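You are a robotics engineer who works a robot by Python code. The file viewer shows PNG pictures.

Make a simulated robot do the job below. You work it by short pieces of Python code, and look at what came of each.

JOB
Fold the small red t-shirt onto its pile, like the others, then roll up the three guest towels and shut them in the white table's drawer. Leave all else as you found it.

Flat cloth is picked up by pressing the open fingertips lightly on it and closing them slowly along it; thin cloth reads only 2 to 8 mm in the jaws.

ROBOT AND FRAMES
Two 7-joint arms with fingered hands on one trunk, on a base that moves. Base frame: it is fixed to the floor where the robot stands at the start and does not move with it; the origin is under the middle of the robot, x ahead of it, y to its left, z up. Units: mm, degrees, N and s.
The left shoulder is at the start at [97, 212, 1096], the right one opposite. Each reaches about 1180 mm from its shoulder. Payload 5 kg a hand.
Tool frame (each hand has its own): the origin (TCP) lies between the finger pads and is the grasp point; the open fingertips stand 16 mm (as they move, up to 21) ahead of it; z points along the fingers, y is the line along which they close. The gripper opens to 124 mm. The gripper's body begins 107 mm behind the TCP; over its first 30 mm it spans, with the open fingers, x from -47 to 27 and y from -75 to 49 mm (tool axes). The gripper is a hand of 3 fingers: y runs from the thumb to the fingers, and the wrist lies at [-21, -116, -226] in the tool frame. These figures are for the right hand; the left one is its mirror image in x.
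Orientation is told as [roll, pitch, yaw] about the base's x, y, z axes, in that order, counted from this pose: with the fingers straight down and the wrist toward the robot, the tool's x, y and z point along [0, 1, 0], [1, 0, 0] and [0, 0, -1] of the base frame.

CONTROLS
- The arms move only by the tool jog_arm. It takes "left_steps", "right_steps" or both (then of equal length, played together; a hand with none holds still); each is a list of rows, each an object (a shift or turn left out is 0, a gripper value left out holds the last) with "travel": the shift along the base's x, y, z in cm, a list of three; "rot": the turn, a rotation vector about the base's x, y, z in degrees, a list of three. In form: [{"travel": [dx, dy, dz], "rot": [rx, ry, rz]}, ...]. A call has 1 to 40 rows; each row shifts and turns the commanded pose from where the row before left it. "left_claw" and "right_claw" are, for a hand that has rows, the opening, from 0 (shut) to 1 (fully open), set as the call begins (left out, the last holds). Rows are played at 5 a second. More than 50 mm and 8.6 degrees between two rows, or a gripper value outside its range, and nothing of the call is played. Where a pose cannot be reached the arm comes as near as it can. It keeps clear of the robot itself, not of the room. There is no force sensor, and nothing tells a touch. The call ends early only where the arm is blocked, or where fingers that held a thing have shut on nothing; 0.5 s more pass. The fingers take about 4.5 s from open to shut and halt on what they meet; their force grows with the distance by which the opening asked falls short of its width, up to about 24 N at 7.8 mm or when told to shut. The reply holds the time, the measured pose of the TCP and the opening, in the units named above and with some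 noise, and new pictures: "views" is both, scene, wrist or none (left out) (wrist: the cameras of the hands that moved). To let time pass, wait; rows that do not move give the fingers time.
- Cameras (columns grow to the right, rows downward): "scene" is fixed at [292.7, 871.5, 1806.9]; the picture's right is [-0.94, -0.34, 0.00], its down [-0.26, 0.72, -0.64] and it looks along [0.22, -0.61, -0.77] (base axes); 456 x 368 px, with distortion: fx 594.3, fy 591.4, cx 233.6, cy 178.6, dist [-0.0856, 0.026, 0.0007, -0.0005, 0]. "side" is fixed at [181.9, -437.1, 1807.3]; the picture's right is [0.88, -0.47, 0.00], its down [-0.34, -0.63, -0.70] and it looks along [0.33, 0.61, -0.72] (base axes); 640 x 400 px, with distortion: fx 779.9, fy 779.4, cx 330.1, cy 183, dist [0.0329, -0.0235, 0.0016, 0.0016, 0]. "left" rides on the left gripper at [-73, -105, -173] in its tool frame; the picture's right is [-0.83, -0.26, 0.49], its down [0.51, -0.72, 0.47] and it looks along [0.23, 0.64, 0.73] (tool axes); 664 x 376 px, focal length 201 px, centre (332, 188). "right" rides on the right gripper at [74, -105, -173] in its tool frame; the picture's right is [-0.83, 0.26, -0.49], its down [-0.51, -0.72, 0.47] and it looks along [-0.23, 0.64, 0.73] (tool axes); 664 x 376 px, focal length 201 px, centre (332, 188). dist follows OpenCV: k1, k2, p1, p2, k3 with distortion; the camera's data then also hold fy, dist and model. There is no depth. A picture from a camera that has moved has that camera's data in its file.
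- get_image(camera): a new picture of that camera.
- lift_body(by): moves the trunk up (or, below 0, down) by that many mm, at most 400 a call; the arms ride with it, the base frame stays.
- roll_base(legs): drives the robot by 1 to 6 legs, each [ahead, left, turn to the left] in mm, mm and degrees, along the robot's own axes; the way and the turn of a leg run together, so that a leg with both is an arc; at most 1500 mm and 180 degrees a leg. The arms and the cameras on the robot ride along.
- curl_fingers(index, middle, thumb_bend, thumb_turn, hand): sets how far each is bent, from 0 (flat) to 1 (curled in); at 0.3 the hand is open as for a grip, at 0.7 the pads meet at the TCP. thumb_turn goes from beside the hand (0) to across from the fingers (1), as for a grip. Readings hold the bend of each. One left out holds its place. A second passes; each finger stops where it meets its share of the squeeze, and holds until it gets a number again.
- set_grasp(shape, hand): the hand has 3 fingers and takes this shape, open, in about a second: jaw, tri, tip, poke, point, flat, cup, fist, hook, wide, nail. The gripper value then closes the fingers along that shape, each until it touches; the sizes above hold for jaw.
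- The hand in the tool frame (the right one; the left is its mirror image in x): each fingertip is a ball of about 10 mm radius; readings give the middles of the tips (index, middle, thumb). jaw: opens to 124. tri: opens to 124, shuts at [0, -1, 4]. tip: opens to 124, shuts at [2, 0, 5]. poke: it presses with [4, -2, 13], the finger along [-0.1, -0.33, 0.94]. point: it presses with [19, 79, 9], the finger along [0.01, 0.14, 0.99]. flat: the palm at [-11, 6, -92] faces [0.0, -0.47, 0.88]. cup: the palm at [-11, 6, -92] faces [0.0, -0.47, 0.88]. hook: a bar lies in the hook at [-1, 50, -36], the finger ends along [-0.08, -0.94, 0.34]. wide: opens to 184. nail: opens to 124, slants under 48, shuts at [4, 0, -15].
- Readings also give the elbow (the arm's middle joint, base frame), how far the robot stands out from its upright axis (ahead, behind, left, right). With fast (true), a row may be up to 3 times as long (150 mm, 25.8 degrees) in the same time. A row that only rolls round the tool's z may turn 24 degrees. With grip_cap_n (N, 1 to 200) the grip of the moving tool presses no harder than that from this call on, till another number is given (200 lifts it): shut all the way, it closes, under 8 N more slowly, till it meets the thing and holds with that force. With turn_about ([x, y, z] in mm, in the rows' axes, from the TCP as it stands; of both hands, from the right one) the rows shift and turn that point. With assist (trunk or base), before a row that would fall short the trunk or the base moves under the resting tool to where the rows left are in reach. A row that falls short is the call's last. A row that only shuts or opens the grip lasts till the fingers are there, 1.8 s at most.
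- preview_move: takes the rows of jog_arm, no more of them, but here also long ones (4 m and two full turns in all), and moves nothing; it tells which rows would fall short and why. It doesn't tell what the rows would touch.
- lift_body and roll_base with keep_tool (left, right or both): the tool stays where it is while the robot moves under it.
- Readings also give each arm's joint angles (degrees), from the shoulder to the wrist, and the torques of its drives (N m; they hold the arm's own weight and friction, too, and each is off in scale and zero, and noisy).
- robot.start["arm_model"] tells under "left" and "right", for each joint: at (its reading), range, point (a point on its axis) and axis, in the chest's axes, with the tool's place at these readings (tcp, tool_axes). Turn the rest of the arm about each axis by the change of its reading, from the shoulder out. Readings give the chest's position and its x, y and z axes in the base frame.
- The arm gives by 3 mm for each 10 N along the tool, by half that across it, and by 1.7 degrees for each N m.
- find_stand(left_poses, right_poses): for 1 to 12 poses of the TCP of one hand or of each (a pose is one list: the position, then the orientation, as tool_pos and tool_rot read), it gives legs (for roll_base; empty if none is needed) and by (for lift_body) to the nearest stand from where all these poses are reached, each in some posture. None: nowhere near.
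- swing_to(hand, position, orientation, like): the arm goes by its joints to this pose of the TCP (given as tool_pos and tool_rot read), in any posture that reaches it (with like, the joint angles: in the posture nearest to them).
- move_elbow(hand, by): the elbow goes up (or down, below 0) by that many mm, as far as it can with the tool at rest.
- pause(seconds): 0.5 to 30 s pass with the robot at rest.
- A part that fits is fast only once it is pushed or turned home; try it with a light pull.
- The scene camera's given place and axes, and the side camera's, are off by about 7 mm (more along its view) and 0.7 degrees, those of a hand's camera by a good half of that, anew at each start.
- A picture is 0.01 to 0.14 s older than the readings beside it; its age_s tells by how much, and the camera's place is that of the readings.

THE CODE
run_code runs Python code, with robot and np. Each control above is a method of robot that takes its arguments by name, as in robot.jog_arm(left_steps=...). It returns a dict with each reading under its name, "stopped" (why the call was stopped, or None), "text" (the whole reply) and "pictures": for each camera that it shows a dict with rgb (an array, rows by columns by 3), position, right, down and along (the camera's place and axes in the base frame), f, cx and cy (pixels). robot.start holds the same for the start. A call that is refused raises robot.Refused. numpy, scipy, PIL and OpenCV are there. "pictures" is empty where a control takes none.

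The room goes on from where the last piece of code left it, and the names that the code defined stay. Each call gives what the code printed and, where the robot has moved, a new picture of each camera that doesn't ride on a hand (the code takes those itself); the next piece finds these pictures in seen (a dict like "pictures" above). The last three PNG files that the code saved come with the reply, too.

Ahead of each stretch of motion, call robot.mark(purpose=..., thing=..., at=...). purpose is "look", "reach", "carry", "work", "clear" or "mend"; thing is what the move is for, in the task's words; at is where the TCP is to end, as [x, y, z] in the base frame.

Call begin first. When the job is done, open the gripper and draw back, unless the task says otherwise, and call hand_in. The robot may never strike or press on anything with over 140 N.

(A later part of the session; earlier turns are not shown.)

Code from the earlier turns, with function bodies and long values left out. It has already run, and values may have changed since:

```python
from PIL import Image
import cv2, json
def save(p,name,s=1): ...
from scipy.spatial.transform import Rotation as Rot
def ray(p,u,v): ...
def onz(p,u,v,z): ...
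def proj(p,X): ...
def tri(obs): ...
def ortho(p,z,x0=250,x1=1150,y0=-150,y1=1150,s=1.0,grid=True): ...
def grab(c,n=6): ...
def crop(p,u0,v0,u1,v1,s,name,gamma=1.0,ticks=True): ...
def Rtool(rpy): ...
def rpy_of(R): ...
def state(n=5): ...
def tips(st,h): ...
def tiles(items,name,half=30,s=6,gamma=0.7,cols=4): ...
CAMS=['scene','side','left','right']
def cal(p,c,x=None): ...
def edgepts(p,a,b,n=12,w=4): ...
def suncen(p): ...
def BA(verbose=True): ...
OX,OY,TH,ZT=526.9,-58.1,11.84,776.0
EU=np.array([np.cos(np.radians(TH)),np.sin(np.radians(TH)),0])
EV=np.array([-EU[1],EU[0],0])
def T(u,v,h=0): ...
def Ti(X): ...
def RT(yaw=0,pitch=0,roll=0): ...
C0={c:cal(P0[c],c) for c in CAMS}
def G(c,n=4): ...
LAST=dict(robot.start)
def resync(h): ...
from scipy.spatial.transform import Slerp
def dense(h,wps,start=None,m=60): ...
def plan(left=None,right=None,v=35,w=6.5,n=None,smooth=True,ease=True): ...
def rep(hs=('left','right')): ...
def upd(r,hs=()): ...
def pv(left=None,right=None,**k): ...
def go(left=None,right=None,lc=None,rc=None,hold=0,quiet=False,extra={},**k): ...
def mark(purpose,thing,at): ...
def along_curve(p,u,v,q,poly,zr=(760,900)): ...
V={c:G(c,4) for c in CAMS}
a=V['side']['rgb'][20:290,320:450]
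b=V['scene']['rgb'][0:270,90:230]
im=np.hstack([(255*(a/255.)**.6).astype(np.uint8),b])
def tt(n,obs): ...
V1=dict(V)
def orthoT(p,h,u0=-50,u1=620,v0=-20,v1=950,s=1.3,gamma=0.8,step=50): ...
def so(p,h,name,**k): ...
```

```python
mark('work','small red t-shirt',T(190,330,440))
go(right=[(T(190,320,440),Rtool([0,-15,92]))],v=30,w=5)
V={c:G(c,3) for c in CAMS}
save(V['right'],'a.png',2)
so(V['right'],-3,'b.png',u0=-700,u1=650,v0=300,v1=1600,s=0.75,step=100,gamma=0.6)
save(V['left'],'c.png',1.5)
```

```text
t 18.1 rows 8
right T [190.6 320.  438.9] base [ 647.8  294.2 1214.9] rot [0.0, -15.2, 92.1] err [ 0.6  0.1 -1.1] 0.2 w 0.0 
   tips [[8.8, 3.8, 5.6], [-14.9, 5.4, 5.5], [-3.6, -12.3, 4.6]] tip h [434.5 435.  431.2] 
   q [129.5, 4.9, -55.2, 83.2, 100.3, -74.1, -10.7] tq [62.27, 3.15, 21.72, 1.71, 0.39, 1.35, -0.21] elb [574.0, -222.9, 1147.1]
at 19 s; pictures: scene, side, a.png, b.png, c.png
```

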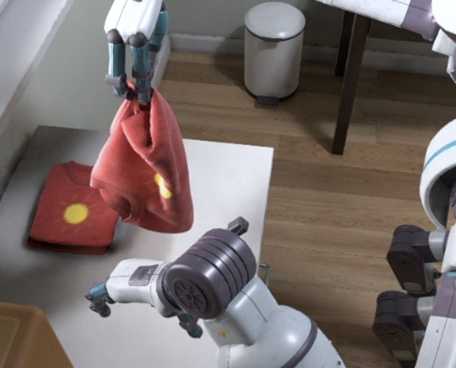

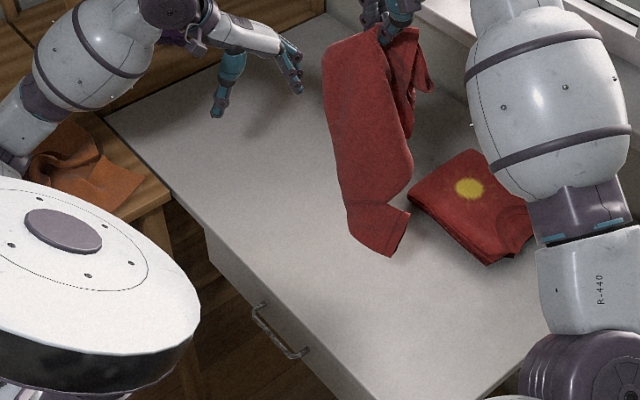

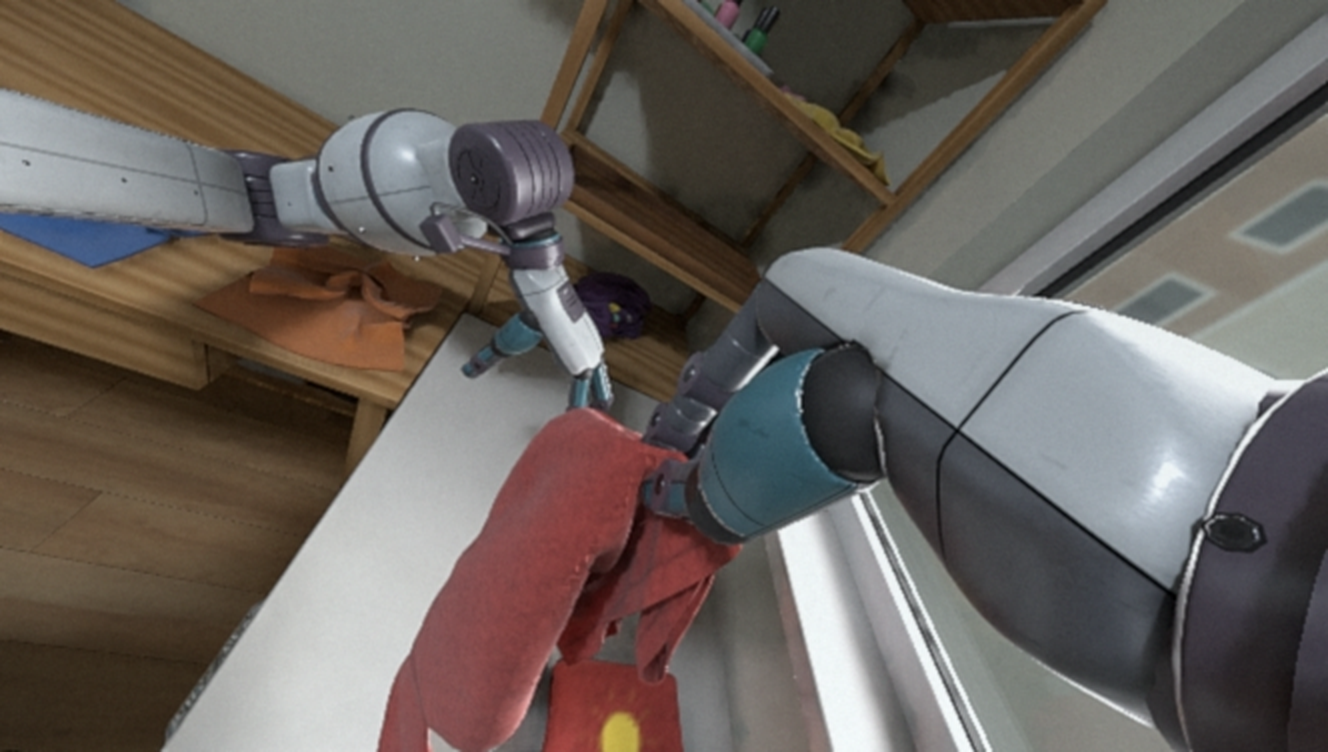

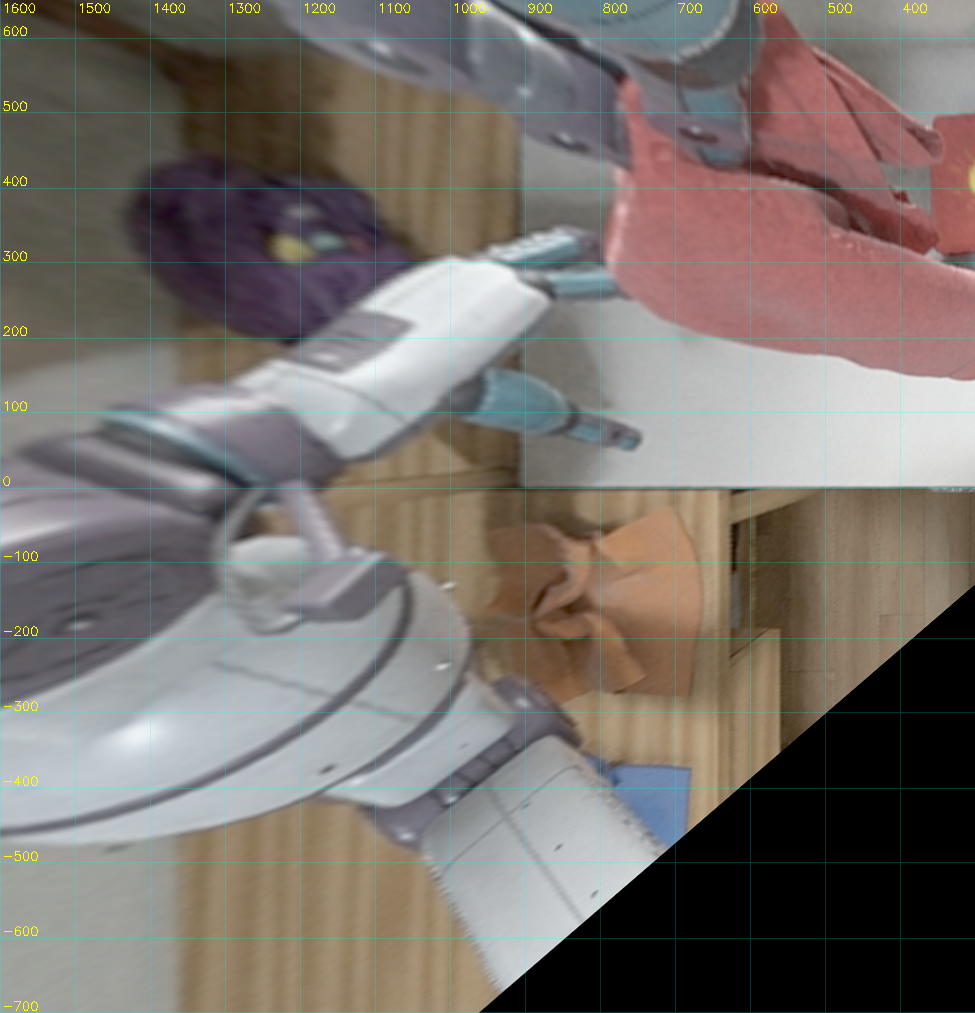

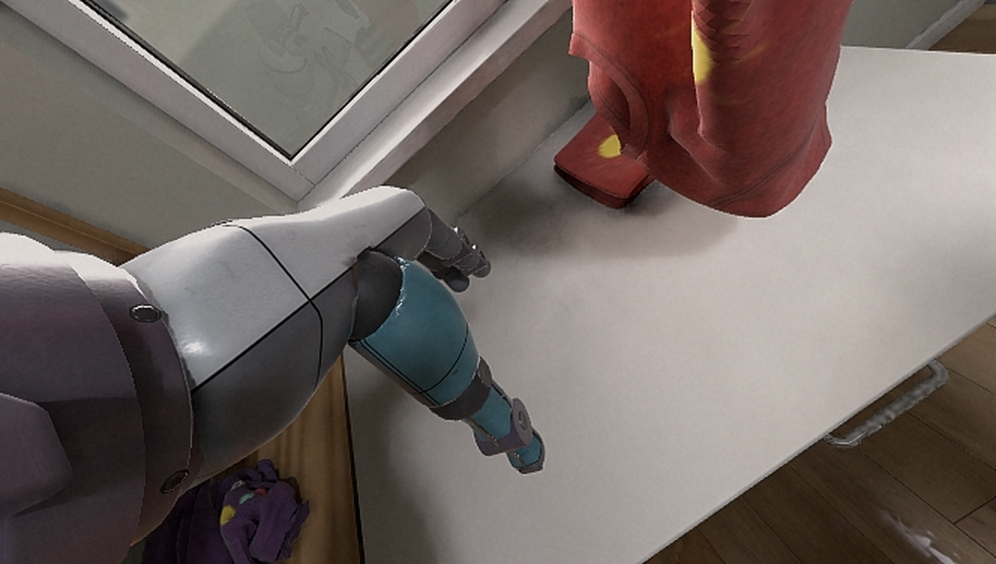

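```python
AM=robot.start['arm_model']
def chest(r=None):
    r=LAST if r is None else r
    return np.array(r['chest position'],float),np.array(r['chest axes'],float).T
def fk(h,q,ch=None):
    m=AM[h];c,Rc=chest() if ch is None else ch
    R=Rc.copy();t=c.copy();pts=[];ax=[]
    for i in range(7):
        a=np.array(m['axis'][i]);a=a/np.linalg.norm(a);p=np.array(m['point'][i])
        pts.append(R@p+t);ax.append(R@a)
        Ri=Rot.from_rotvec(a*np.radians(q[i]-m['at'][i])).as_matrix()
        t=t+R@(p-Ri@p);R=R@Ri
    return R@np.array(m['tcp'])+t,R@np.array(m['tool_axes']).T,np.array(pts),np.array(ax)
def ikstep(h,q,p,R,ch=None,it=30):
    q=np.array(q,float);lim=np.array(AM[h]['range'])
    for k in range(it):
        x,Rx,pts,ax=fk(h,q,ch)
        e=np.concatenate([(p-x)/1000,0.3*Rot.from_matrix(R@Rx.T).as_rotvec()])
        if np.linalg.norm(e)<2e-4: break
        J=np.vstack([np.cross(ax,(x-pts)/1000).T,0.3*ax.T])
        dq=J.T@np.linalg.solve(J@J.T+1e-4*np.eye(6),e)
        dq*=min(1,0.15/np.abs(dq).max())
        q=np.clip(q+np.degrees(dq),lim[:,0],lim[:,1])
    return q,np.linalg.norm(e)*1000
def sim(h,wps,q=None,ch=None,show=True):
    q=np.array(LAST[h+'_joint angles'] if q is None else q,float)
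    p0,Ra=fk(h,q,ch)[:2];Ra=Rot.from_matrix(Ra).as_matrix()
    for p,R in wps:
        R=Ra if R is None else R
        sl=Slerp([0,1],Rot.from_matrix([Ra,R]));me=0
        for s in np.linspace(0,1,11)[1:]:
            q,e=ikstep(h,q,p0+(p-p0)*s,sl(s).as_matrix(),ch);me=max(me,e)
        p0,Ra=p,R;pts=fk(h,q,ch)[2]
        if show: print(h,Ti(p).round(0),'err',round(me,1),'q',q.round(0),'elb',Ti(pts[3]).round(0),'wr',Ti(pts[5]).round(0))
    return q
for h in ['left','right']:
    x,Rx,pts,ax=fk(h,LAST[h+'_joint angles']);print(x.round(1),LAST[h+'_tool_pos'],pts[3].round(0),LAST[h+'_elbow'],np.linalg.norm(pts[3]-pts[1]),np.linalg.norm(pts[5]-pts[3]))
print('replay');sim('right',[(np.array([698,178,925.]),Rtool([0,0,62])),(np.array([671,194,840.]),Rtool([0,0,60])),(T(180,300,440),Rtool([0,-15,60])),(T(190,320,440),Rtool([0,-15,92]))],q=robot.start['right_joint angles'])
print(Ti([[554,-352,1052],[548,-348,1005],[563,-276,1192],[574,-223,1147]]).round(0))
def chest_at(u,v,hd):
    c,Rc=chest();x,y,h0=LAST['robot x, y, heading']
    Rz=Rot.from_euler('z',hd+TH-h0,degrees=True).as_matrix();P_=T(u,v);P_[2]=0
    return Rz@(c-[x,y,0])+P_,Rz@Rc
for stand in [(-445,200,6),(-400,230,8)]:
    ch=chest_at(*stand);print(stand)
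    sim('right',[(T(380,500,80),RT(60,-10)),(T(190,600,10),RT(0)),(T(250,450,520),RT(20,-30)),(T(420,400,430),RT(50,-30)),(T(420,810,30),RT(55,-30)),(T(150,410,10),RT(0)),(T(440,410,10),RT(0))],ch=ch)
    sim('left',[(T(200,550,250),RT(-20,-30)),(T(160,400,430),RT(10,-30)),(T(160,810,30),RT(30,-20)),(T(70,700,10),RT(0)),(T(520,700,10),RT(0))],ch=ch)
```

```text
[553.4 520.9 970.7] [553.6, 521.4, 970.2] [117. 655. 914.] [116.8, 655.1, 914.1] 479.7779836047782 443.0284126723181
[ 647.3  294.3 1214.6] [647.8, 294.2, 1214.9] [ 574. -223. 1147.] [574.0, -222.9, 1147.1] 479.7646363940432 443.0286296512717
replay
right [216. 196. 149.] err 0.0 q [120.  21. -76. 103.  75. -68.  19.] elb [ -34. -294.  278.] wr [158.  93. 375.]
right [193. 217.  64.] err 0.1 q [114.  21. -80. 106.  65. -64.  26.] elb [ -38. -289.  233.] wr [131. 117. 290.]
right [180. 300. 440.] err 0.0 q [136.  11. -62.  98.  79. -72.  31.] elb [ -10. -220.  418.] wr [ 82. 159. 628.]
right [190. 320. 440.] err 0.0 q [130.   5. -55.  83. 100. -74. -11.] elb [  12. -171.  373.] wr [182. 149. 628.]
[[ -34. -293.  276.]
 [ -39. -288.  229.]
 [  -9. -221.  416.]
 [  12. -171.  371.]]
(-445, 200, 6)
right [380. 500.  80.] err 0.0 q [111.  15. -73.  82.  65. -54.  11.] elb [137. -39. 209.] wr [322. 357. 282.]
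right [190. 600.  10.] err 0.1 q [ 105.   -7.  -80.   89.   31. -104.   89.] elb [102. 143. 161.] wr [ 74. 579. 236.]
right [250. 450. 520.] err 0.0 q [ 136.   11.  -56.  104.   41. -100.   60.] elb [141.  -7. 419.] wr [ 57. 357. 657.]
right [420. 400. 430.] err 0.0 q [121.  21. -50.  88.  63. -63.  17.] elb [141. -95. 303.] wr [300. 223. 567.]
right [420. 810.  30.] err 17.2 q [107. -23. -69.  30.  52. -22.   6.] elb [ 55. 263. 197.] wr [324. 613. 165.]
right [150. 410.  10.] err 11.4 q [  90.   11.  -68.  118.   21. -115.   80.] elb [ 70. -13.  52.] wr [ 34. 389. 236.]
right [440. 410.  10.] err 0.0 q [101.   8. -62.  77.  27. -88.  61.] elb [114.  12. 133.] wr [324. 389. 236.]
left [200. 550. 250.] err 0.0 q [ 63.  62.  -3. 131.  64. -62.  20.] elb [-286.  855.  131.] wr [  7. 643. 387.]
left [160. 400. 430.] err 0.6 q [ 125.   42.  -46.  137.   48. -115.   68.] elb [-37. 763. 338.] wr [-54. 384. 567.]
left [160. 810.  30.] err 0.0 q [ 75.  92. -56. 124.  21. -55.  86.] elb [-405.  901.  322.] wr [-12. 736. 202.]
left [ 70. 700.  10.] err 0.0 q [ 72.  98. -52. 130.  59. -43.  43.] elb [-432.  897.  363.] wr [-46. 721. 235.]
left [520. 700.  10.] err 0.0 q [102.  37. -50.  58.  57. -63.   6.] elb [-35. 730. 178.] wr [404. 721. 235.]
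(-400, 230, 8)
right [380. 500.  80.] err 0.0 q [109.  23. -72.  94.  62. -57.  18.] elb [179. -55. 200.] wr [322. 357. 282.]
right [190. 600.  10.] err 0.1 q [ 102.   -2.  -79.   99.   30. -111.   93.] elb [151. 154. 136.] wr [ 74. 579. 236.]
right [250. 450. 520.] err 0.2 q [ 134.   14.  -53.  112.   43. -107.   62.] elb [194.  15. 411.] wr [ 57. 357. 657.]
right [420. 400. 430.] err 0.0 q [117.  27. -45.  99.  62. -69.  21.] elb [184. -92. 278.] wr [300. 223. 567.]
right [420. 810.  30.] err 0.1 q [100. -12. -66.  56.  30. -33.  24.] elb [122. 226. 132.] wr [315. 623. 167.]
right [150. 410.  10.] err 32.6 q [  93.   17.  -72.  127.   26. -115.   90.] elb [133. -12.  73.] wr [ 34. 388. 236.]
right [440. 410.  10.] err 1.2 q [103.  18. -69.  90.  33. -90.  70.] elb [170. -19. 153.] wr [324. 389. 236.]
left [200. 550. 250.] err 0.0 q [ 64.  61.  -5. 138.  62. -65.  26.] elb [-257.  888.  130.] wr [  7. 643. 387.]
left [160. 400. 430.] err 4.2 q [ 136.   41.  -55.  140.   55. -115.   79.] elb [-10. 794. 405.] wr [-54. 384. 567.]
left [160. 810.  30.] err 42.8 q [ 92.  93. -74. 131.  19. -59.  88.] elb [-391.  932.  320.] wr [-12. 736. 202.]
left [ 70. 700.  10.] err 0.0 q [ 90.  97. -70. 137.  55. -47.  47.] elb [-423.  926.  346.] wr [-46. 721. 235.]
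left [520. 700.  10.] err 0.0 q [106.  43. -66.  71.  62. -59.  18.] elb [-30. 806. 208.] wr [404. 721. 235.]
at 19 s; pictures: none, as the robot has not moved
```

```python
mark('carry','small red t-shirt',T(170,560,540))
r=upd(robot.lift_body(by=100));print(r['text'])
for h in ['left','right']: resync(h)
for stand in [(-420,215,7),(-380,220,6)]:
    ch=chest_at(*stand);print(stand)
    sim('right',[(T(380,500,80),RT(70,-10)),(T(190,600,10),RT(10)),(T(250,450,520),RT(30,-30)),(T(420,400,430),RT(50,-30)),(T(420,810,30),RT(55,-30)),(T(150,410,10),RT(10)),(T(440,410,10),RT(0))],ch=ch)
    sim('left',[(T(200,550,250),RT(-20,-30)),(T(160,400,430),RT(10,-30)),(T(160,810,30),RT(30,-10)),(T(70,700,10),RT(0)),(T(520,700,10),RT(0))],ch=ch)
```

```text
time: 21.2
left_tool_pos: [553.8, 521.4, 1069.3]
left_tool_rot: [0.1, 0.4, 0.1]
left_width: 123.7
left_shape: jaw
left_bend: [0.3, 0.3, 0.3, 0.97]
left_fingertips: [[-9.4, 70.8, 4.7], [15.6, 71.1, 5.0], [0.4, -72.7, 2.2]]
left_joint angles: [28.8, 68.1, 33.1, 123.8, 71.6, -93.5, 20.4]
left_joint torques: [13.52, 27.14, 18.88, 0.22, 0.04, 1.18, 0.16]
left_elbow: [106.1, 663.1, 1030.1]
right_tool_pos: [648.7, 294.8, 1314.2]
right_tool_rot: [0.1, -14.9, 92.0]
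right_width: 0.0
right_shape: jaw
right_bend: [0.7, 0.71, 0.7, 1.0]
right_fingertips: [[8.8, 3.8, 5.6], [-14.9, 5.4, 5.5], [-3.6, -12.3, 4.6]]
right_joint angles: [116.0, -4.1, -39.5, 80.1, 85.8, -88.0, -12.2]
right_joint torques: [62.14, 0.62, 16.62, 6.49, 0.49, 1.4, -0.22]
right_elbow: [556.9, -155.0, 1179.8]
trunk travel left (down, up): [-385.0, 178.0]
robot x, y, heading: [3.2, -1.8, -0.3]
stands out: [740.0, 280.0, 750.0, 280.0]
chest position: [64.4, 0.4, 1201.0]
chest axes: [[0.8604, -0.0002, -0.5097], [0.0001, 1.0, -0.0002], [0.5097, 0.0001, 0.8604]]
(-420, 215, 7)
right [380. 500.  80.] err 0.0 q [ 86.  11. -51.  80.  59. -63. -14.] elb [ 92.   8. 162.] wr [348. 349. 282.]
right [190. 600.  10.] err 0.2 q [ 73.  -8. -62.  91.   2. -99.  61.] elb [ -3. 153.  77.] wr [ 80. 559. 236.]
right [250. 450. 520.] err 0.0 q [ 102.    1.  -36.  115.   22. -106.   35.] elb [143.  86. 290.] wr [ 76. 325. 657.]
right [420. 400. 430.] err 0.0 q [ 93.  11. -27.  97.  45. -77.   5.] elb [125.   1. 226.] wr [299. 223. 567.]
right [420. 810.  30.] err 31.6 q [ 91. -23. -51.  29.  40. -20.  -8.] elb [ 38. 277. 220.] wr [329. 605. 161.]
right [150. 410.  10.] err 0.1 q [  50.    1.  -45.  119.  -10. -104.   38.] elb [-134.   57.  -27.] wr [ 40. 369. 236.]
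right [440. 410.  10.] err 0.0 q [ 72.  -4. -32.  78.  -5. -87.  38.] elb [ 13. 115.  79.] wr [324. 389. 236.]
left [200. 550. 250.] err 0.0 q [ 45.  54.  -2. 134.  55. -59.  16.] elb [-316.  835.  153.] wr [  7. 643. 387.]
left [160. 400. 430.] err 13.5 q [ 108.   41.  -49.  144.   37. -115.   70.] elb [-32. 773. 357.] wr [-54. 384. 567.]
left [160. 810.  30.] err 19.8 q [ 63.  85. -54. 119.  27. -55.  80.] elb [-374.  914.  365.] wr [ 17. 752. 232.]
left [ 70. 700.  10.] err 0.0 q [ 60.  91. -57. 128.  43. -40.  52.] elb [-404.  916.  409.] wr [-46. 721. 235.]
left [520. 700.  10.] err 0.0 q [ 92.  36. -54.  57.  57. -55.   8.] elb [-39. 738. 240.] wr [404. 721. 235.]
(-380, 220, 6)
right [380. 500.  80.] err 0.0 q [ 84.  12. -53.  86.  57. -64.  -9.] elb [119.  -6. 148.] wr [348. 349. 282.]
right [190. 600.  10.] err 0.1 q [  70.   -8.  -65.   96.   -0. -102.   62.] elb [ 19. 155.  64.] wr [ 80. 559. 236.]
right [250. 450. 520.] err 0.0 q [ 101.   -2.  -36.  119.   21. -111.   36.] elb [175. 107. 285.] wr [ 76. 325. 657.]
right [420. 400. 430.] err 0.0 q [ 91.   9. -25. 103.  43. -81.   6.] elb [153.  11. 207.] wr [299. 223. 567.]
right [420. 810.  30.] err 2.6 q [ 82. -23. -47.  43.  25. -27.  -0.] elb [ 49. 269. 168.] wr [316. 622. 167.]
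right [150. 410.  10.] err 0.0 q [  42.   -5.  -43.  123.  -19. -104.   31.] elb [-167.   96.  -46.] wr [ 40. 369. 236.]
right [440. 410.  10.] err 0.0 q [ 66.  -9. -27.  85. -13. -89.  32.] elb [  4. 147.  48.] wr [324. 389. 236.]
left [200. 550. 250.] err 0.0 q [ 36.  53.   8. 139.  56. -62.  15.] elb [-304.  829.  133.] wr [  7. 643. 387.]
left [160. 400. 430.] err 64.9 q [ 118.   46.  -56.  144.   45. -115.   81.] elb [ -8. 801. 420.] wr [-18. 389. 582.]
left [160. 810.  30.] err 77.3 q [ 78.  91. -74. 124.  23. -53.  87.] elb [-354.  920.  406.] wr [ 17. 752. 232.]
left [ 70. 700.  10.] err 0.0 q [ 74.  97. -75. 133.  37. -37.  57.] elb [-388.  916.  439.] wr [-46. 721. 235.]
left [520. 700.  10.] err 0.0 q [ 95.  45. -67.  68.  61. -51.  17.] elb [-32. 792. 269.] wr [404. 721. 235.]
at 21 s; pictures: scene, side
```

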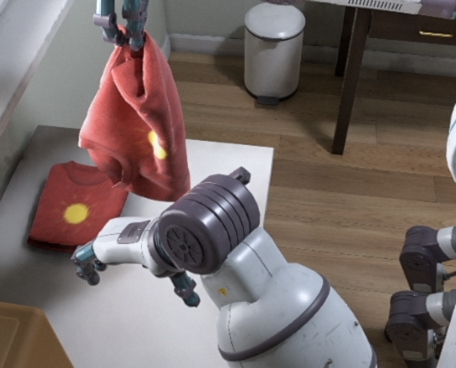

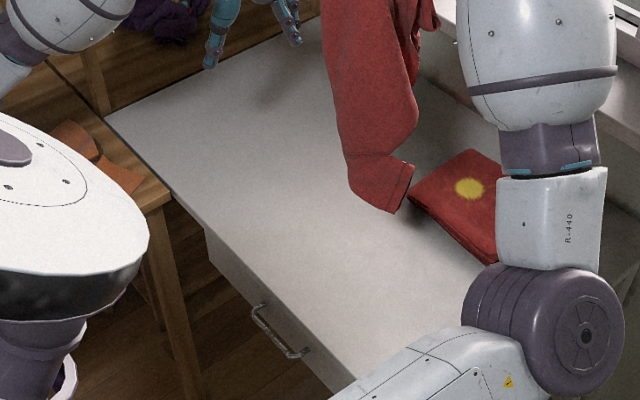

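```python
def swivel(h,q,by,ch=None):
    q=np.array(q,float);p,R,pts,ax=fk(h,q,ch);z0=pts[3][2];lim=np.array(AM[h]['range'])
    for k in range(200):
        x,Rx,pts,ax=fk(h,q,ch)
        if abs(pts[3][2]-z0-by)<2: break
        J=np.vstack([np.cross(ax,(x-pts)/1000).T,0.3*ax.T]);n=np.linalg.svd(J)[2][-1]
        dz=(fk(h,q+n*0.5,ch)[2][3][2]-pts[3][2])/0.5
        q=np.clip(q+n*np.clip((z0+by-pts[3][2])/dz,-1.5,1.5),lim[:,0],lim[:,1])
        q,e=ikstep(h,q,p,R,ch)
    return q
for stand in [(-395,215,3),(-410,250,0)]:
    ch=chest_at(*stand);print(stand)
    for by in [0,130]:
        q=swivel('right',LAST['right_joint angles'],by,ch);print('by',by)
        sim('right',[(T(380,500,80),RT(70,-10)),(T(190,600,10),RT(20)),(T(250,450,520),RT(30,-30)),(T(420,400,430),RT(50,-30)),(T(420,810,30),RT(55,-30)),(T(150,410,10),RT(15)),(T(440,410,10),RT(10))],ch=ch,q=q)
    sim('left',[(T(200,550,250),RT(-20,-30)),(T(160,400,430),RT(-10,-15)),(T(160,810,30),RT(10,-10)),(T(70,700,10),RT(0)),(T(520,700,10),RT(0))],ch=ch)
```

```text
(-395, 215, 3)
by 0
right [380. 500.  80.] err 0.0 q [ 86.   7. -54.  81.  58. -63. -13.] elb [101.   2. 159.] wr [348. 349. 282.]
right [190. 600.  10.] err 0.0 q [ 73.  -9. -66.  93.   6. -95.  54.] elb [ 14. 133.  78.] wr [ 89. 540. 236.]
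right [250. 450. 520.] err 0.0 q [ 102.   -3.  -38.  116.   22. -106.   36.] elb [153.  85. 293.] wr [ 76. 325. 657.]
right [420. 400. 430.] err 0.0 q [ 93.   7. -29.  98.  45. -77.   6.] elb [135.  -3. 224.] wr [299. 223. 567.]
right [420. 810.  30.] err 71.8 q [ 90. -23. -60.  32.  38. -20.   2.] elb [ 60. 247. 213.] wr [345. 581. 151.]
right [150. 410.  10.] err 0.1 q [  56.    5.  -54.  120.   -2. -104.   43.] elb [-83.  13. -11.] wr [ 44. 359. 236.]
right [440. 410.  10.] err 0.0 q [ 75.  -1. -42.  80.   7. -84.  36.] elb [43. 64. 89.] wr [330. 369. 236.]
by 130
right [380. 500.  80.] err 0.0 q [111.  15. -92.  81.  81. -37.  -0.] elb [164. -51. 331.] wr [348. 349. 282.]
right [190. 600.  10.] err 0.0 q [103.  -4. -95.  93.  35. -83.  84.] elb [142. 101. 264.] wr [ 89. 540. 236.]
right [250. 450. 520.] err 0.0 q [131.  19. -68. 116.  47. -84.  68.] elb [155. -86. 511.] wr [ 76. 325. 657.]
right [420. 400. 430.] err 0.0 q [119.  29. -69.  98.  63. -48.  29.] elb [ 143. -163.  417.] wr [299. 223. 567.]
right [420. 810.  30.] err 32.8 q [100. -23. -89.  31.  48. -13.  25.] elb [ 80. 253. 263.] wr [331. 604. 162.]
right [150. 410.  10.] err 0.1 q [  79.   16.  -76.  120.   18. -100.   72.] elb [ 60. -66. 112.] wr [ 44. 359. 236.]
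right [440. 410.  10.] err 0.0 q [ 90.  10. -68.  80.  27. -78.  56.] elb [116. -16. 185.] wr [330. 369. 236.]
left [200. 550. 250.] err 0.0 q [ 33.  51.  14. 138.  57. -62.  13.] elb [-306.  814.  125.] wr [  7. 643. 387.]
left [160. 400. 430.] err 0.0 q [  98.   42.  -25.  140.   61. -113.   52.] elb [  3. 760. 301.] wr [ -4. 451. 618.]
left [160. 810.  30.] err 0.1 q [  9.  51.  26. 119.  45. -60.  16.] elb [-426.  809.  133.] wr [  5. 804. 232.]
left [ 70. 700.  10.] err 0.2 q [ -0.  51.  26. 132.  48. -68.  16.] elb [-472.  805.  148.] wr [-46. 721. 236.]
left [520. 700.  10.] err 0.1 q [ 77.  34. -24.  67.  41. -67.   2.] elb [-32. 709. 158.] wr [404. 721. 235.]
(-410, 250, 0)
by 0
right [380. 500.  80.] err 0.0 q [ 86.   6. -54.  79.  61. -64. -17.] elb [ 77.  19. 162.] wr [348. 349. 282.]
right [190. 600.  10.] err 0.0 q [ 73.  -8. -66.  95.   8. -94.  52.] elb [ -5. 138.  76.] wr [ 89. 540. 236.]
right [250. 450. 520.] err 0.0 q [ 102.   -2.  -37.  116.   25. -104.   35.] elb [131.  83. 290.] wr [ 76. 325. 657.]
right [420. 400. 430.] err 0.0 q [ 94.   6. -29.  95.  48. -76.   3.] elb [111.   9. 229.] wr [299. 223. 567.]
right [420. 810.  30.] err 68.6 q [ 90. -23. -60.  33.  44. -20.  -5.] elb [ 44. 259. 209.] wr [342. 582. 152.]
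right [150. 410.  10.] err 0.1 q [  56.    6.  -53.  120.    1. -102.   41.] elb [-103.   19.   -7.] wr [ 44. 359. 236.]
right [440. 410.  10.] err 0.0 q [ 76.  -1. -42.  78.   9. -82.  34.] elb [26. 78. 96.] wr [330. 369. 236.]
by 130
right [380. 500.  80.] err 0.0 q [110.  14. -90.  79.  85. -38.  -7.] elb [134. -37. 325.] wr [348. 349. 282.]
right [190. 600.  10.] err 0.1 q [103.  -2. -95.  95.  35. -81.  82.] elb [122. 100. 266.] wr [ 89. 540. 236.]
right [250. 450. 520.] err 0.0 q [131.  20. -68. 116.  48. -80.  66.] elb [121. -90. 509.] wr [ 76. 325. 657.]
right [420. 400. 430.] err 0.0 q [119.  28. -70.  95.  68. -46.  24.] elb [ 110. -149.  418.] wr [299. 223. 567.]
right [420. 810.  30.] err 27.4 q [100. -23. -91.  32.  56. -12.  18.] elb [ 67. 263. 265.] wr [328. 607. 163.]
right [150. 410.  10.] err 0.1 q [ 80.  17. -75. 120.  19. -97.  69.] elb [ 30. -67. 117.] wr [ 44. 359. 236.]
right [440. 410.  10.] err 0.0 q [ 91.   9. -68.  78.  29. -75.  53.] elb [ 91.  -1. 189.] wr [330. 369. 236.]
left [200. 550. 250.] err 0.0 q [ 33.  52.  13. 140.  52. -63.  18.] elb [-289.  846.  127.] wr [  7. 643. 387.]
left [160. 400. 430.] err 1.5 q [  99.   41.  -28.  140.   59. -115.   55.] elb [ 25. 766. 308.] wr [ -4. 451. 618.]
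left [160. 810.  30.] err 1.7 q [  5.  53.  27. 122.  42. -59.  23.] elb [-427.  853.  151.] wr [  5. 804. 232.]
left [ 70. 700.  10.] err 0.2 q [ -3.  53.  26. 134.  45. -67.  23.] elb [-463.  854.  167.] wr [-46. 721. 236.]
left [520. 700.  10.] err 0.2 q [ 76.  37. -25.  69.  41. -66.   6.] elb [-32. 738. 160.] wr [404. 721. 235.]
at 21 s; pictures: none, as the robot has not moved
```

```python
def linev(obs,ax=1):
    # a line parallel to table axis ax, seen at pixels in several cameras
    A=[];b=[];k=[i for i in range(3) if i!=ax]
    for p,u,v in obs:
        o,d=ray(p,u,v);o=Ti(o)[k];d=np.array([d@EU,d@EV,d[2]])[k];n=np.array([-d[1],d[0]])/np.linalg.norm(d)
        A.append(n);b.append(n@o)
    x=np.linalg.lstsq(np.array(A),np.array(b),rcond=None)[0];return x.round(0),(np.array(A)@x-b).round(1)
crop(C0['side'],340,0,640,200,3,'a.png',0.8)
crop(C0['right'],200,0,480,150,4,'b.png',0.8)
crop(V['right'],200,0,560,220,3,'c.png',0.7)
```

```text
at 21 s; pictures: a.png, b.png, c.png
```

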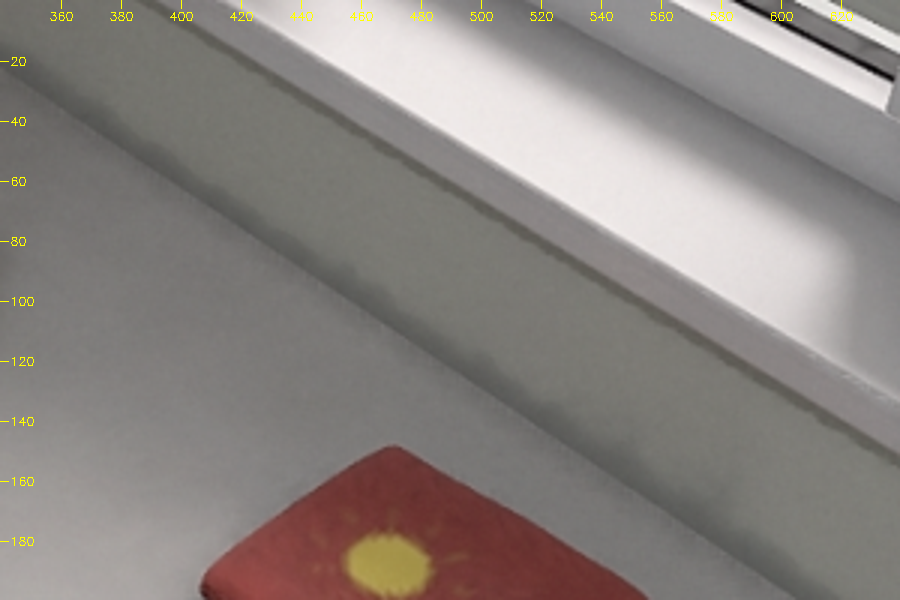

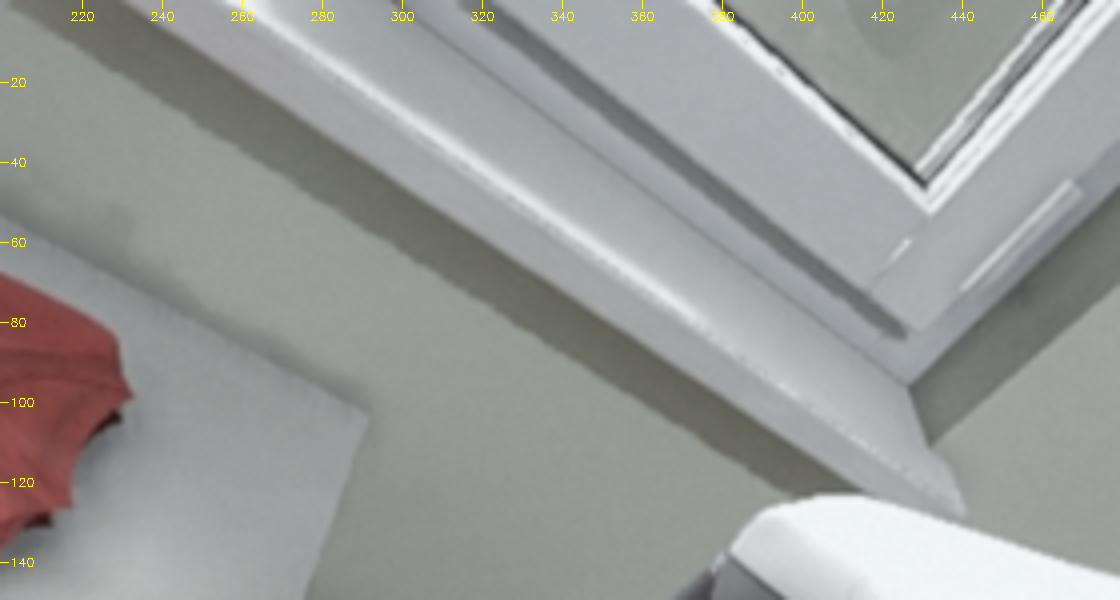

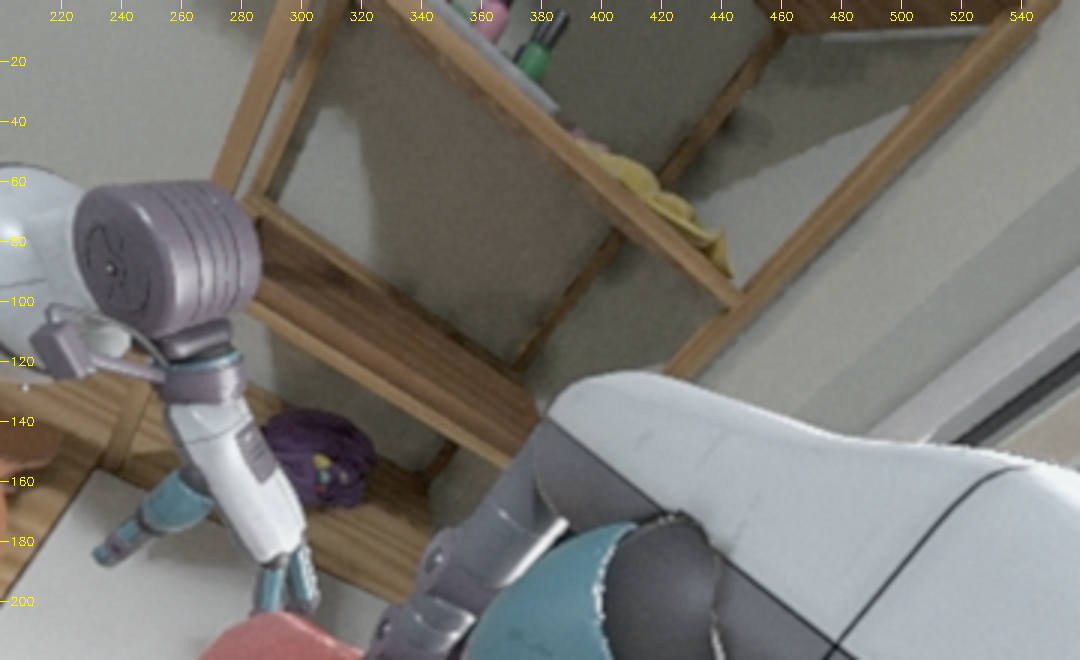

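```python
def onv(p,u,v,val,ax=1):
    o,d=ray(p,u,v);o=Ti(o);d=np.array([d@EU,d@EV,d[2]]);return (o+d*(val-o[ax])/d[ax]).round(0)
print('sill top edge',linev([(C0['side'],520,67),(C0['side'],600,111),(C0['right'],320,46),(C0['right'],380,85)]))
print('sill low edge',linev([(C0['side'],520,80),(C0['right'],320,59),(C0['right'],380,97)]))
print('sill end',onv(V1['right'],309,147,550,0))
print('wall',Ti(onz(C0['side'],520,140,ZT)))
for n,uv in [('board1',(320,126)),('board2',(380,43)),('post',(283,30)),('postfoot',(237,156))]: print(n,onv(V['right'],*uv,915))
def roll_to(u,v,hd,keep=None):
    x,y,h0=BASE;P_=T(u,v);dth=hd+TH-h0
    d=Rot.from_euler('z',-(h0+dth/2),degrees=True).apply([P_[0]-x,P_[1]-y,0])/np.sinc(dth/360)
    kw={'keep_tool':keep} if keep else {}
    r=upd(robot.roll_base(legs=[[float(d[0]),float(d[1]),float(dth)]],**kw))
    for h in ['left','right']: resync(h)
    BASE[:]=LAST['robot x, y, heading'];print('t',LAST['time'],'base',BASE,Ti([BASE[0],BASE[1],ZT]).round(0),round(BASE[2]-TH,1),'chest',LAST['chest position'],LAST['chest axes'],LAST['stands out']);rep();return r
BASE=[0,0,0.]
mark('carry','small red t-shirt',T(243,543,540))
r=roll_to(-390,215,3)
V={c:G(c,3) for c in CAMS}
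save(V['left'],'a.png',2)
tl,tr=tips(LAST,'left'),tips(LAST,'right')
tiles([(V[c],X) for c in ['scene','side'] for X in [tl[:2],tl[2:],tr[:2],tr[2:]]],'b.png')
```

```text
sill top edge (array([544., 199.]), array([ 2.8, -2.9,  2. , -2. ]))
sill low edge (array([534., 179.]), array([-0. ,  1.6, -1.5]))
sill end [550. 785. 188.]
wall [588.66517765 321.90608207   0.        ]
board1 [239. 915. 295.]
board2 [257. 915. 606.]
post [  8. 915. 479.]
postfoot [ 19. 915.   0.]
t 23.9 base [107.9, 73.6, 15.2] [-383.  215.    0.] 3.4 chest [163.3, 89.0, 1201.1] [[0.8316, 0.2225, -0.5089], [-0.2582, 0.9661, 0.0005], [0.4917, 0.131, 0.8608]] [740.0, 280.0, 750.0, 280.0]
left T [134.5 765.7 294.7] base [ 501.4  718.9 1070.7] rot [0.1, 0.3, 15.1] err [0. 0. 0.] 0.0 w 123.7 
   tips [[-9.4, 70.8, 4.7], [15.6, 71.1, 5.0], [0.4, -72.7, 2.2]] tip h [289.6 289.4 292.9] 
   q [28.8, 68.1, 33.2, 123.8, 71.7, -93.5, 20.4] tq [13.4, 27.02, 19.0, 0.45, -0.14, 1.23, 0.16] elb [33.0, 740.8, 1030.0]
right T [241.  544.  539.6] base [ 651.1  523.8 1315.6] rot [0.0, -14.9, 107.0] err [0. 0. 0.] 0.0 w 0.0 
   tips [[8.8, 3.8, 5.6], [-14.9, 5.4, 5.5], [-3.6, -12.3, 4.6]] tip h [535.2 535.7 532. ] 
   q [116.1, -4.1, -39.5, 80.0, 85.9, -88.0, -12.1] tq [61.57, 1.13, 16.31, 6.81, 0.29, 1.55, -0.2] elb [679.9, 67.9, 1181.0]
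at 29 s; pictures: scene, side, a.png, b.png
```

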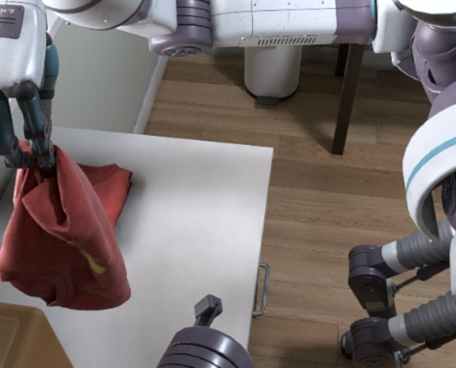

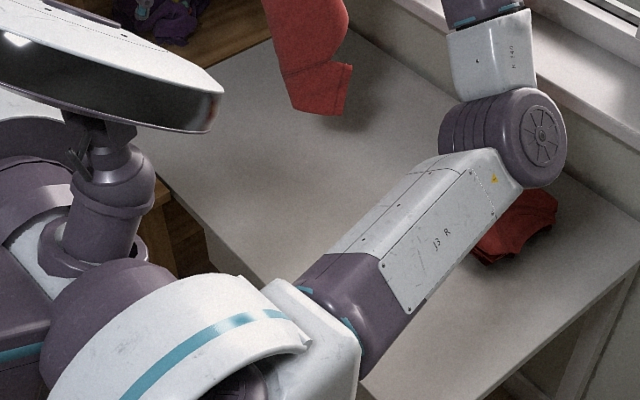

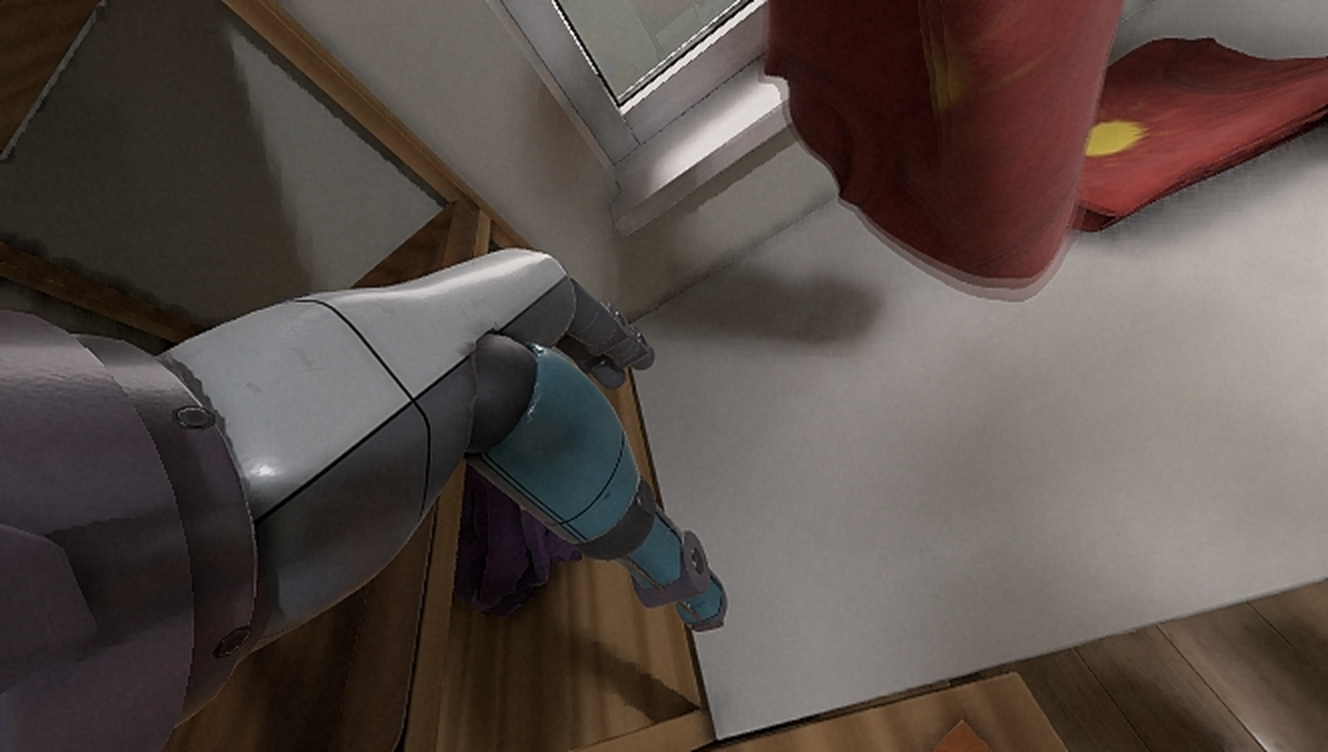

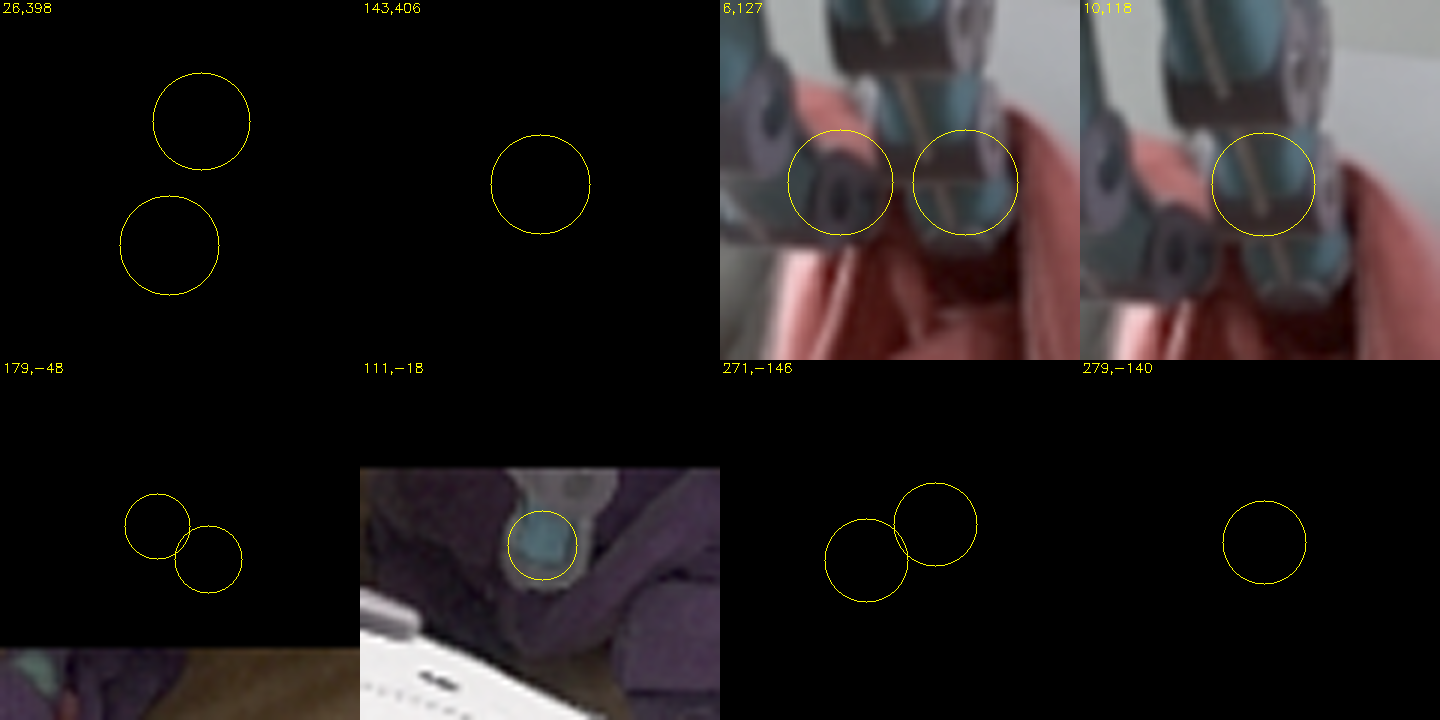

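```python
wps=[(T(245,545,400),RT(95,-15)),(T(310,535,310),RT(92,-12)),(T(400,520,215),RT(88,-8)),(T(465,505,75),RT(85,0))]
q=swivel('right',LAST['right_joint angles'],130)
q=sim('right',wps+[(T(400,520,170),RT(60)),(T(200,570,100),RT(20)),(T(200,570,12),RT(20))],q=q)
mark('work','small red t-shirt',wps[-1][0])
upd(robot.move_elbow(hand='right',by=130));rep(['right'])
go(right=wps,v=28)
V={c:G(c,3) for c in CAMS}
save(V['left'],'a.png',2);save(V['right'],'b.png',2)
so(V['left'],10,'c.png',v0=250,s=1.5)
```

```text
right [245. 545. 400.] err 0.2 q [124.  12. -74.  89. 107. -57. -16.] elb [179. -33. 456.] wr [281. 377. 588.]
right [310. 535. 310.] err 0.1 q [120.  12. -78.  83. 104. -56. -22.] elb [181. -29. 415.] wr [337. 376. 506.]
right [400. 520. 215.] err 0.2 q [115.   8. -80.  68. 103. -56. -31.] elb [181.   0. 377.] wr [416. 373. 422.]
right [465. 505.  75.] err 0.0 q [110.   0. -84.  48. 102. -57. -42.] elb [171.  68. 330.] wr [476. 388. 300.]
right [400. 520. 170.] err 0.0 q [121.   8. -94.  76.  83. -51.  14.] elb [183.   4. 420.] wr [361. 409. 396.]
right [200. 570. 100.] err 0.1 q [ 122.   -2. -102.  100.   51.  -78.   93.] elb [177.  84. 416.] wr [ 99. 510. 326.]
right [200. 570.  12.] err 0.1 q [ 116.   -3. -107.   97.   44.  -74.   96.] elb [173.  92. 364.] wr [ 98. 510. 238.]
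right T [242.1 545.3 539.1] base [ 652.   525.3 1315.1] rot [-0.1, -14.9, 107.1] err [ 0.9  1.5 -0.5] 0.1 w 0.0 
   tips [[8.8, 3.8, 5.6], [-14.9, 5.4, 5.5], [-3.6, -12.3, 4.6]] tip h [534.7 535.2 531.5] 
   q [133.4, 8.6, -67.9, 80.0, 113.2, -65.3, -16.1] tq [60.75, 6.23, 22.73, -1.45, 0.43, 1.45, -0.2] elb [692.0, -27.9, 1309.1]
t 35.5 rows 21
right T [464.8 505.7  73.8] base [878.1 532.2 849.8] rot [0.0, -0.1, 96.9] err [-0.3  0.6 -1.2] 0.1 w 0.0 
   tips [[8.8, 3.8, 5.6], [-14.9, 5.4, 5.5], [-3.6, -12.3, 4.6]] tip h [68.2 68.3 69.2] 
   q [109.6, 0.2, -83.7, 48.4, 101.3, -57.5, -41.6] tq [72.43, -0.17, 17.78, 5.24, 0.71, 0.79, -0.16] elb [681.2, 43.1, 1104.1]
at 36 s; pictures: scene, side, a.png, b.png, c.png
```

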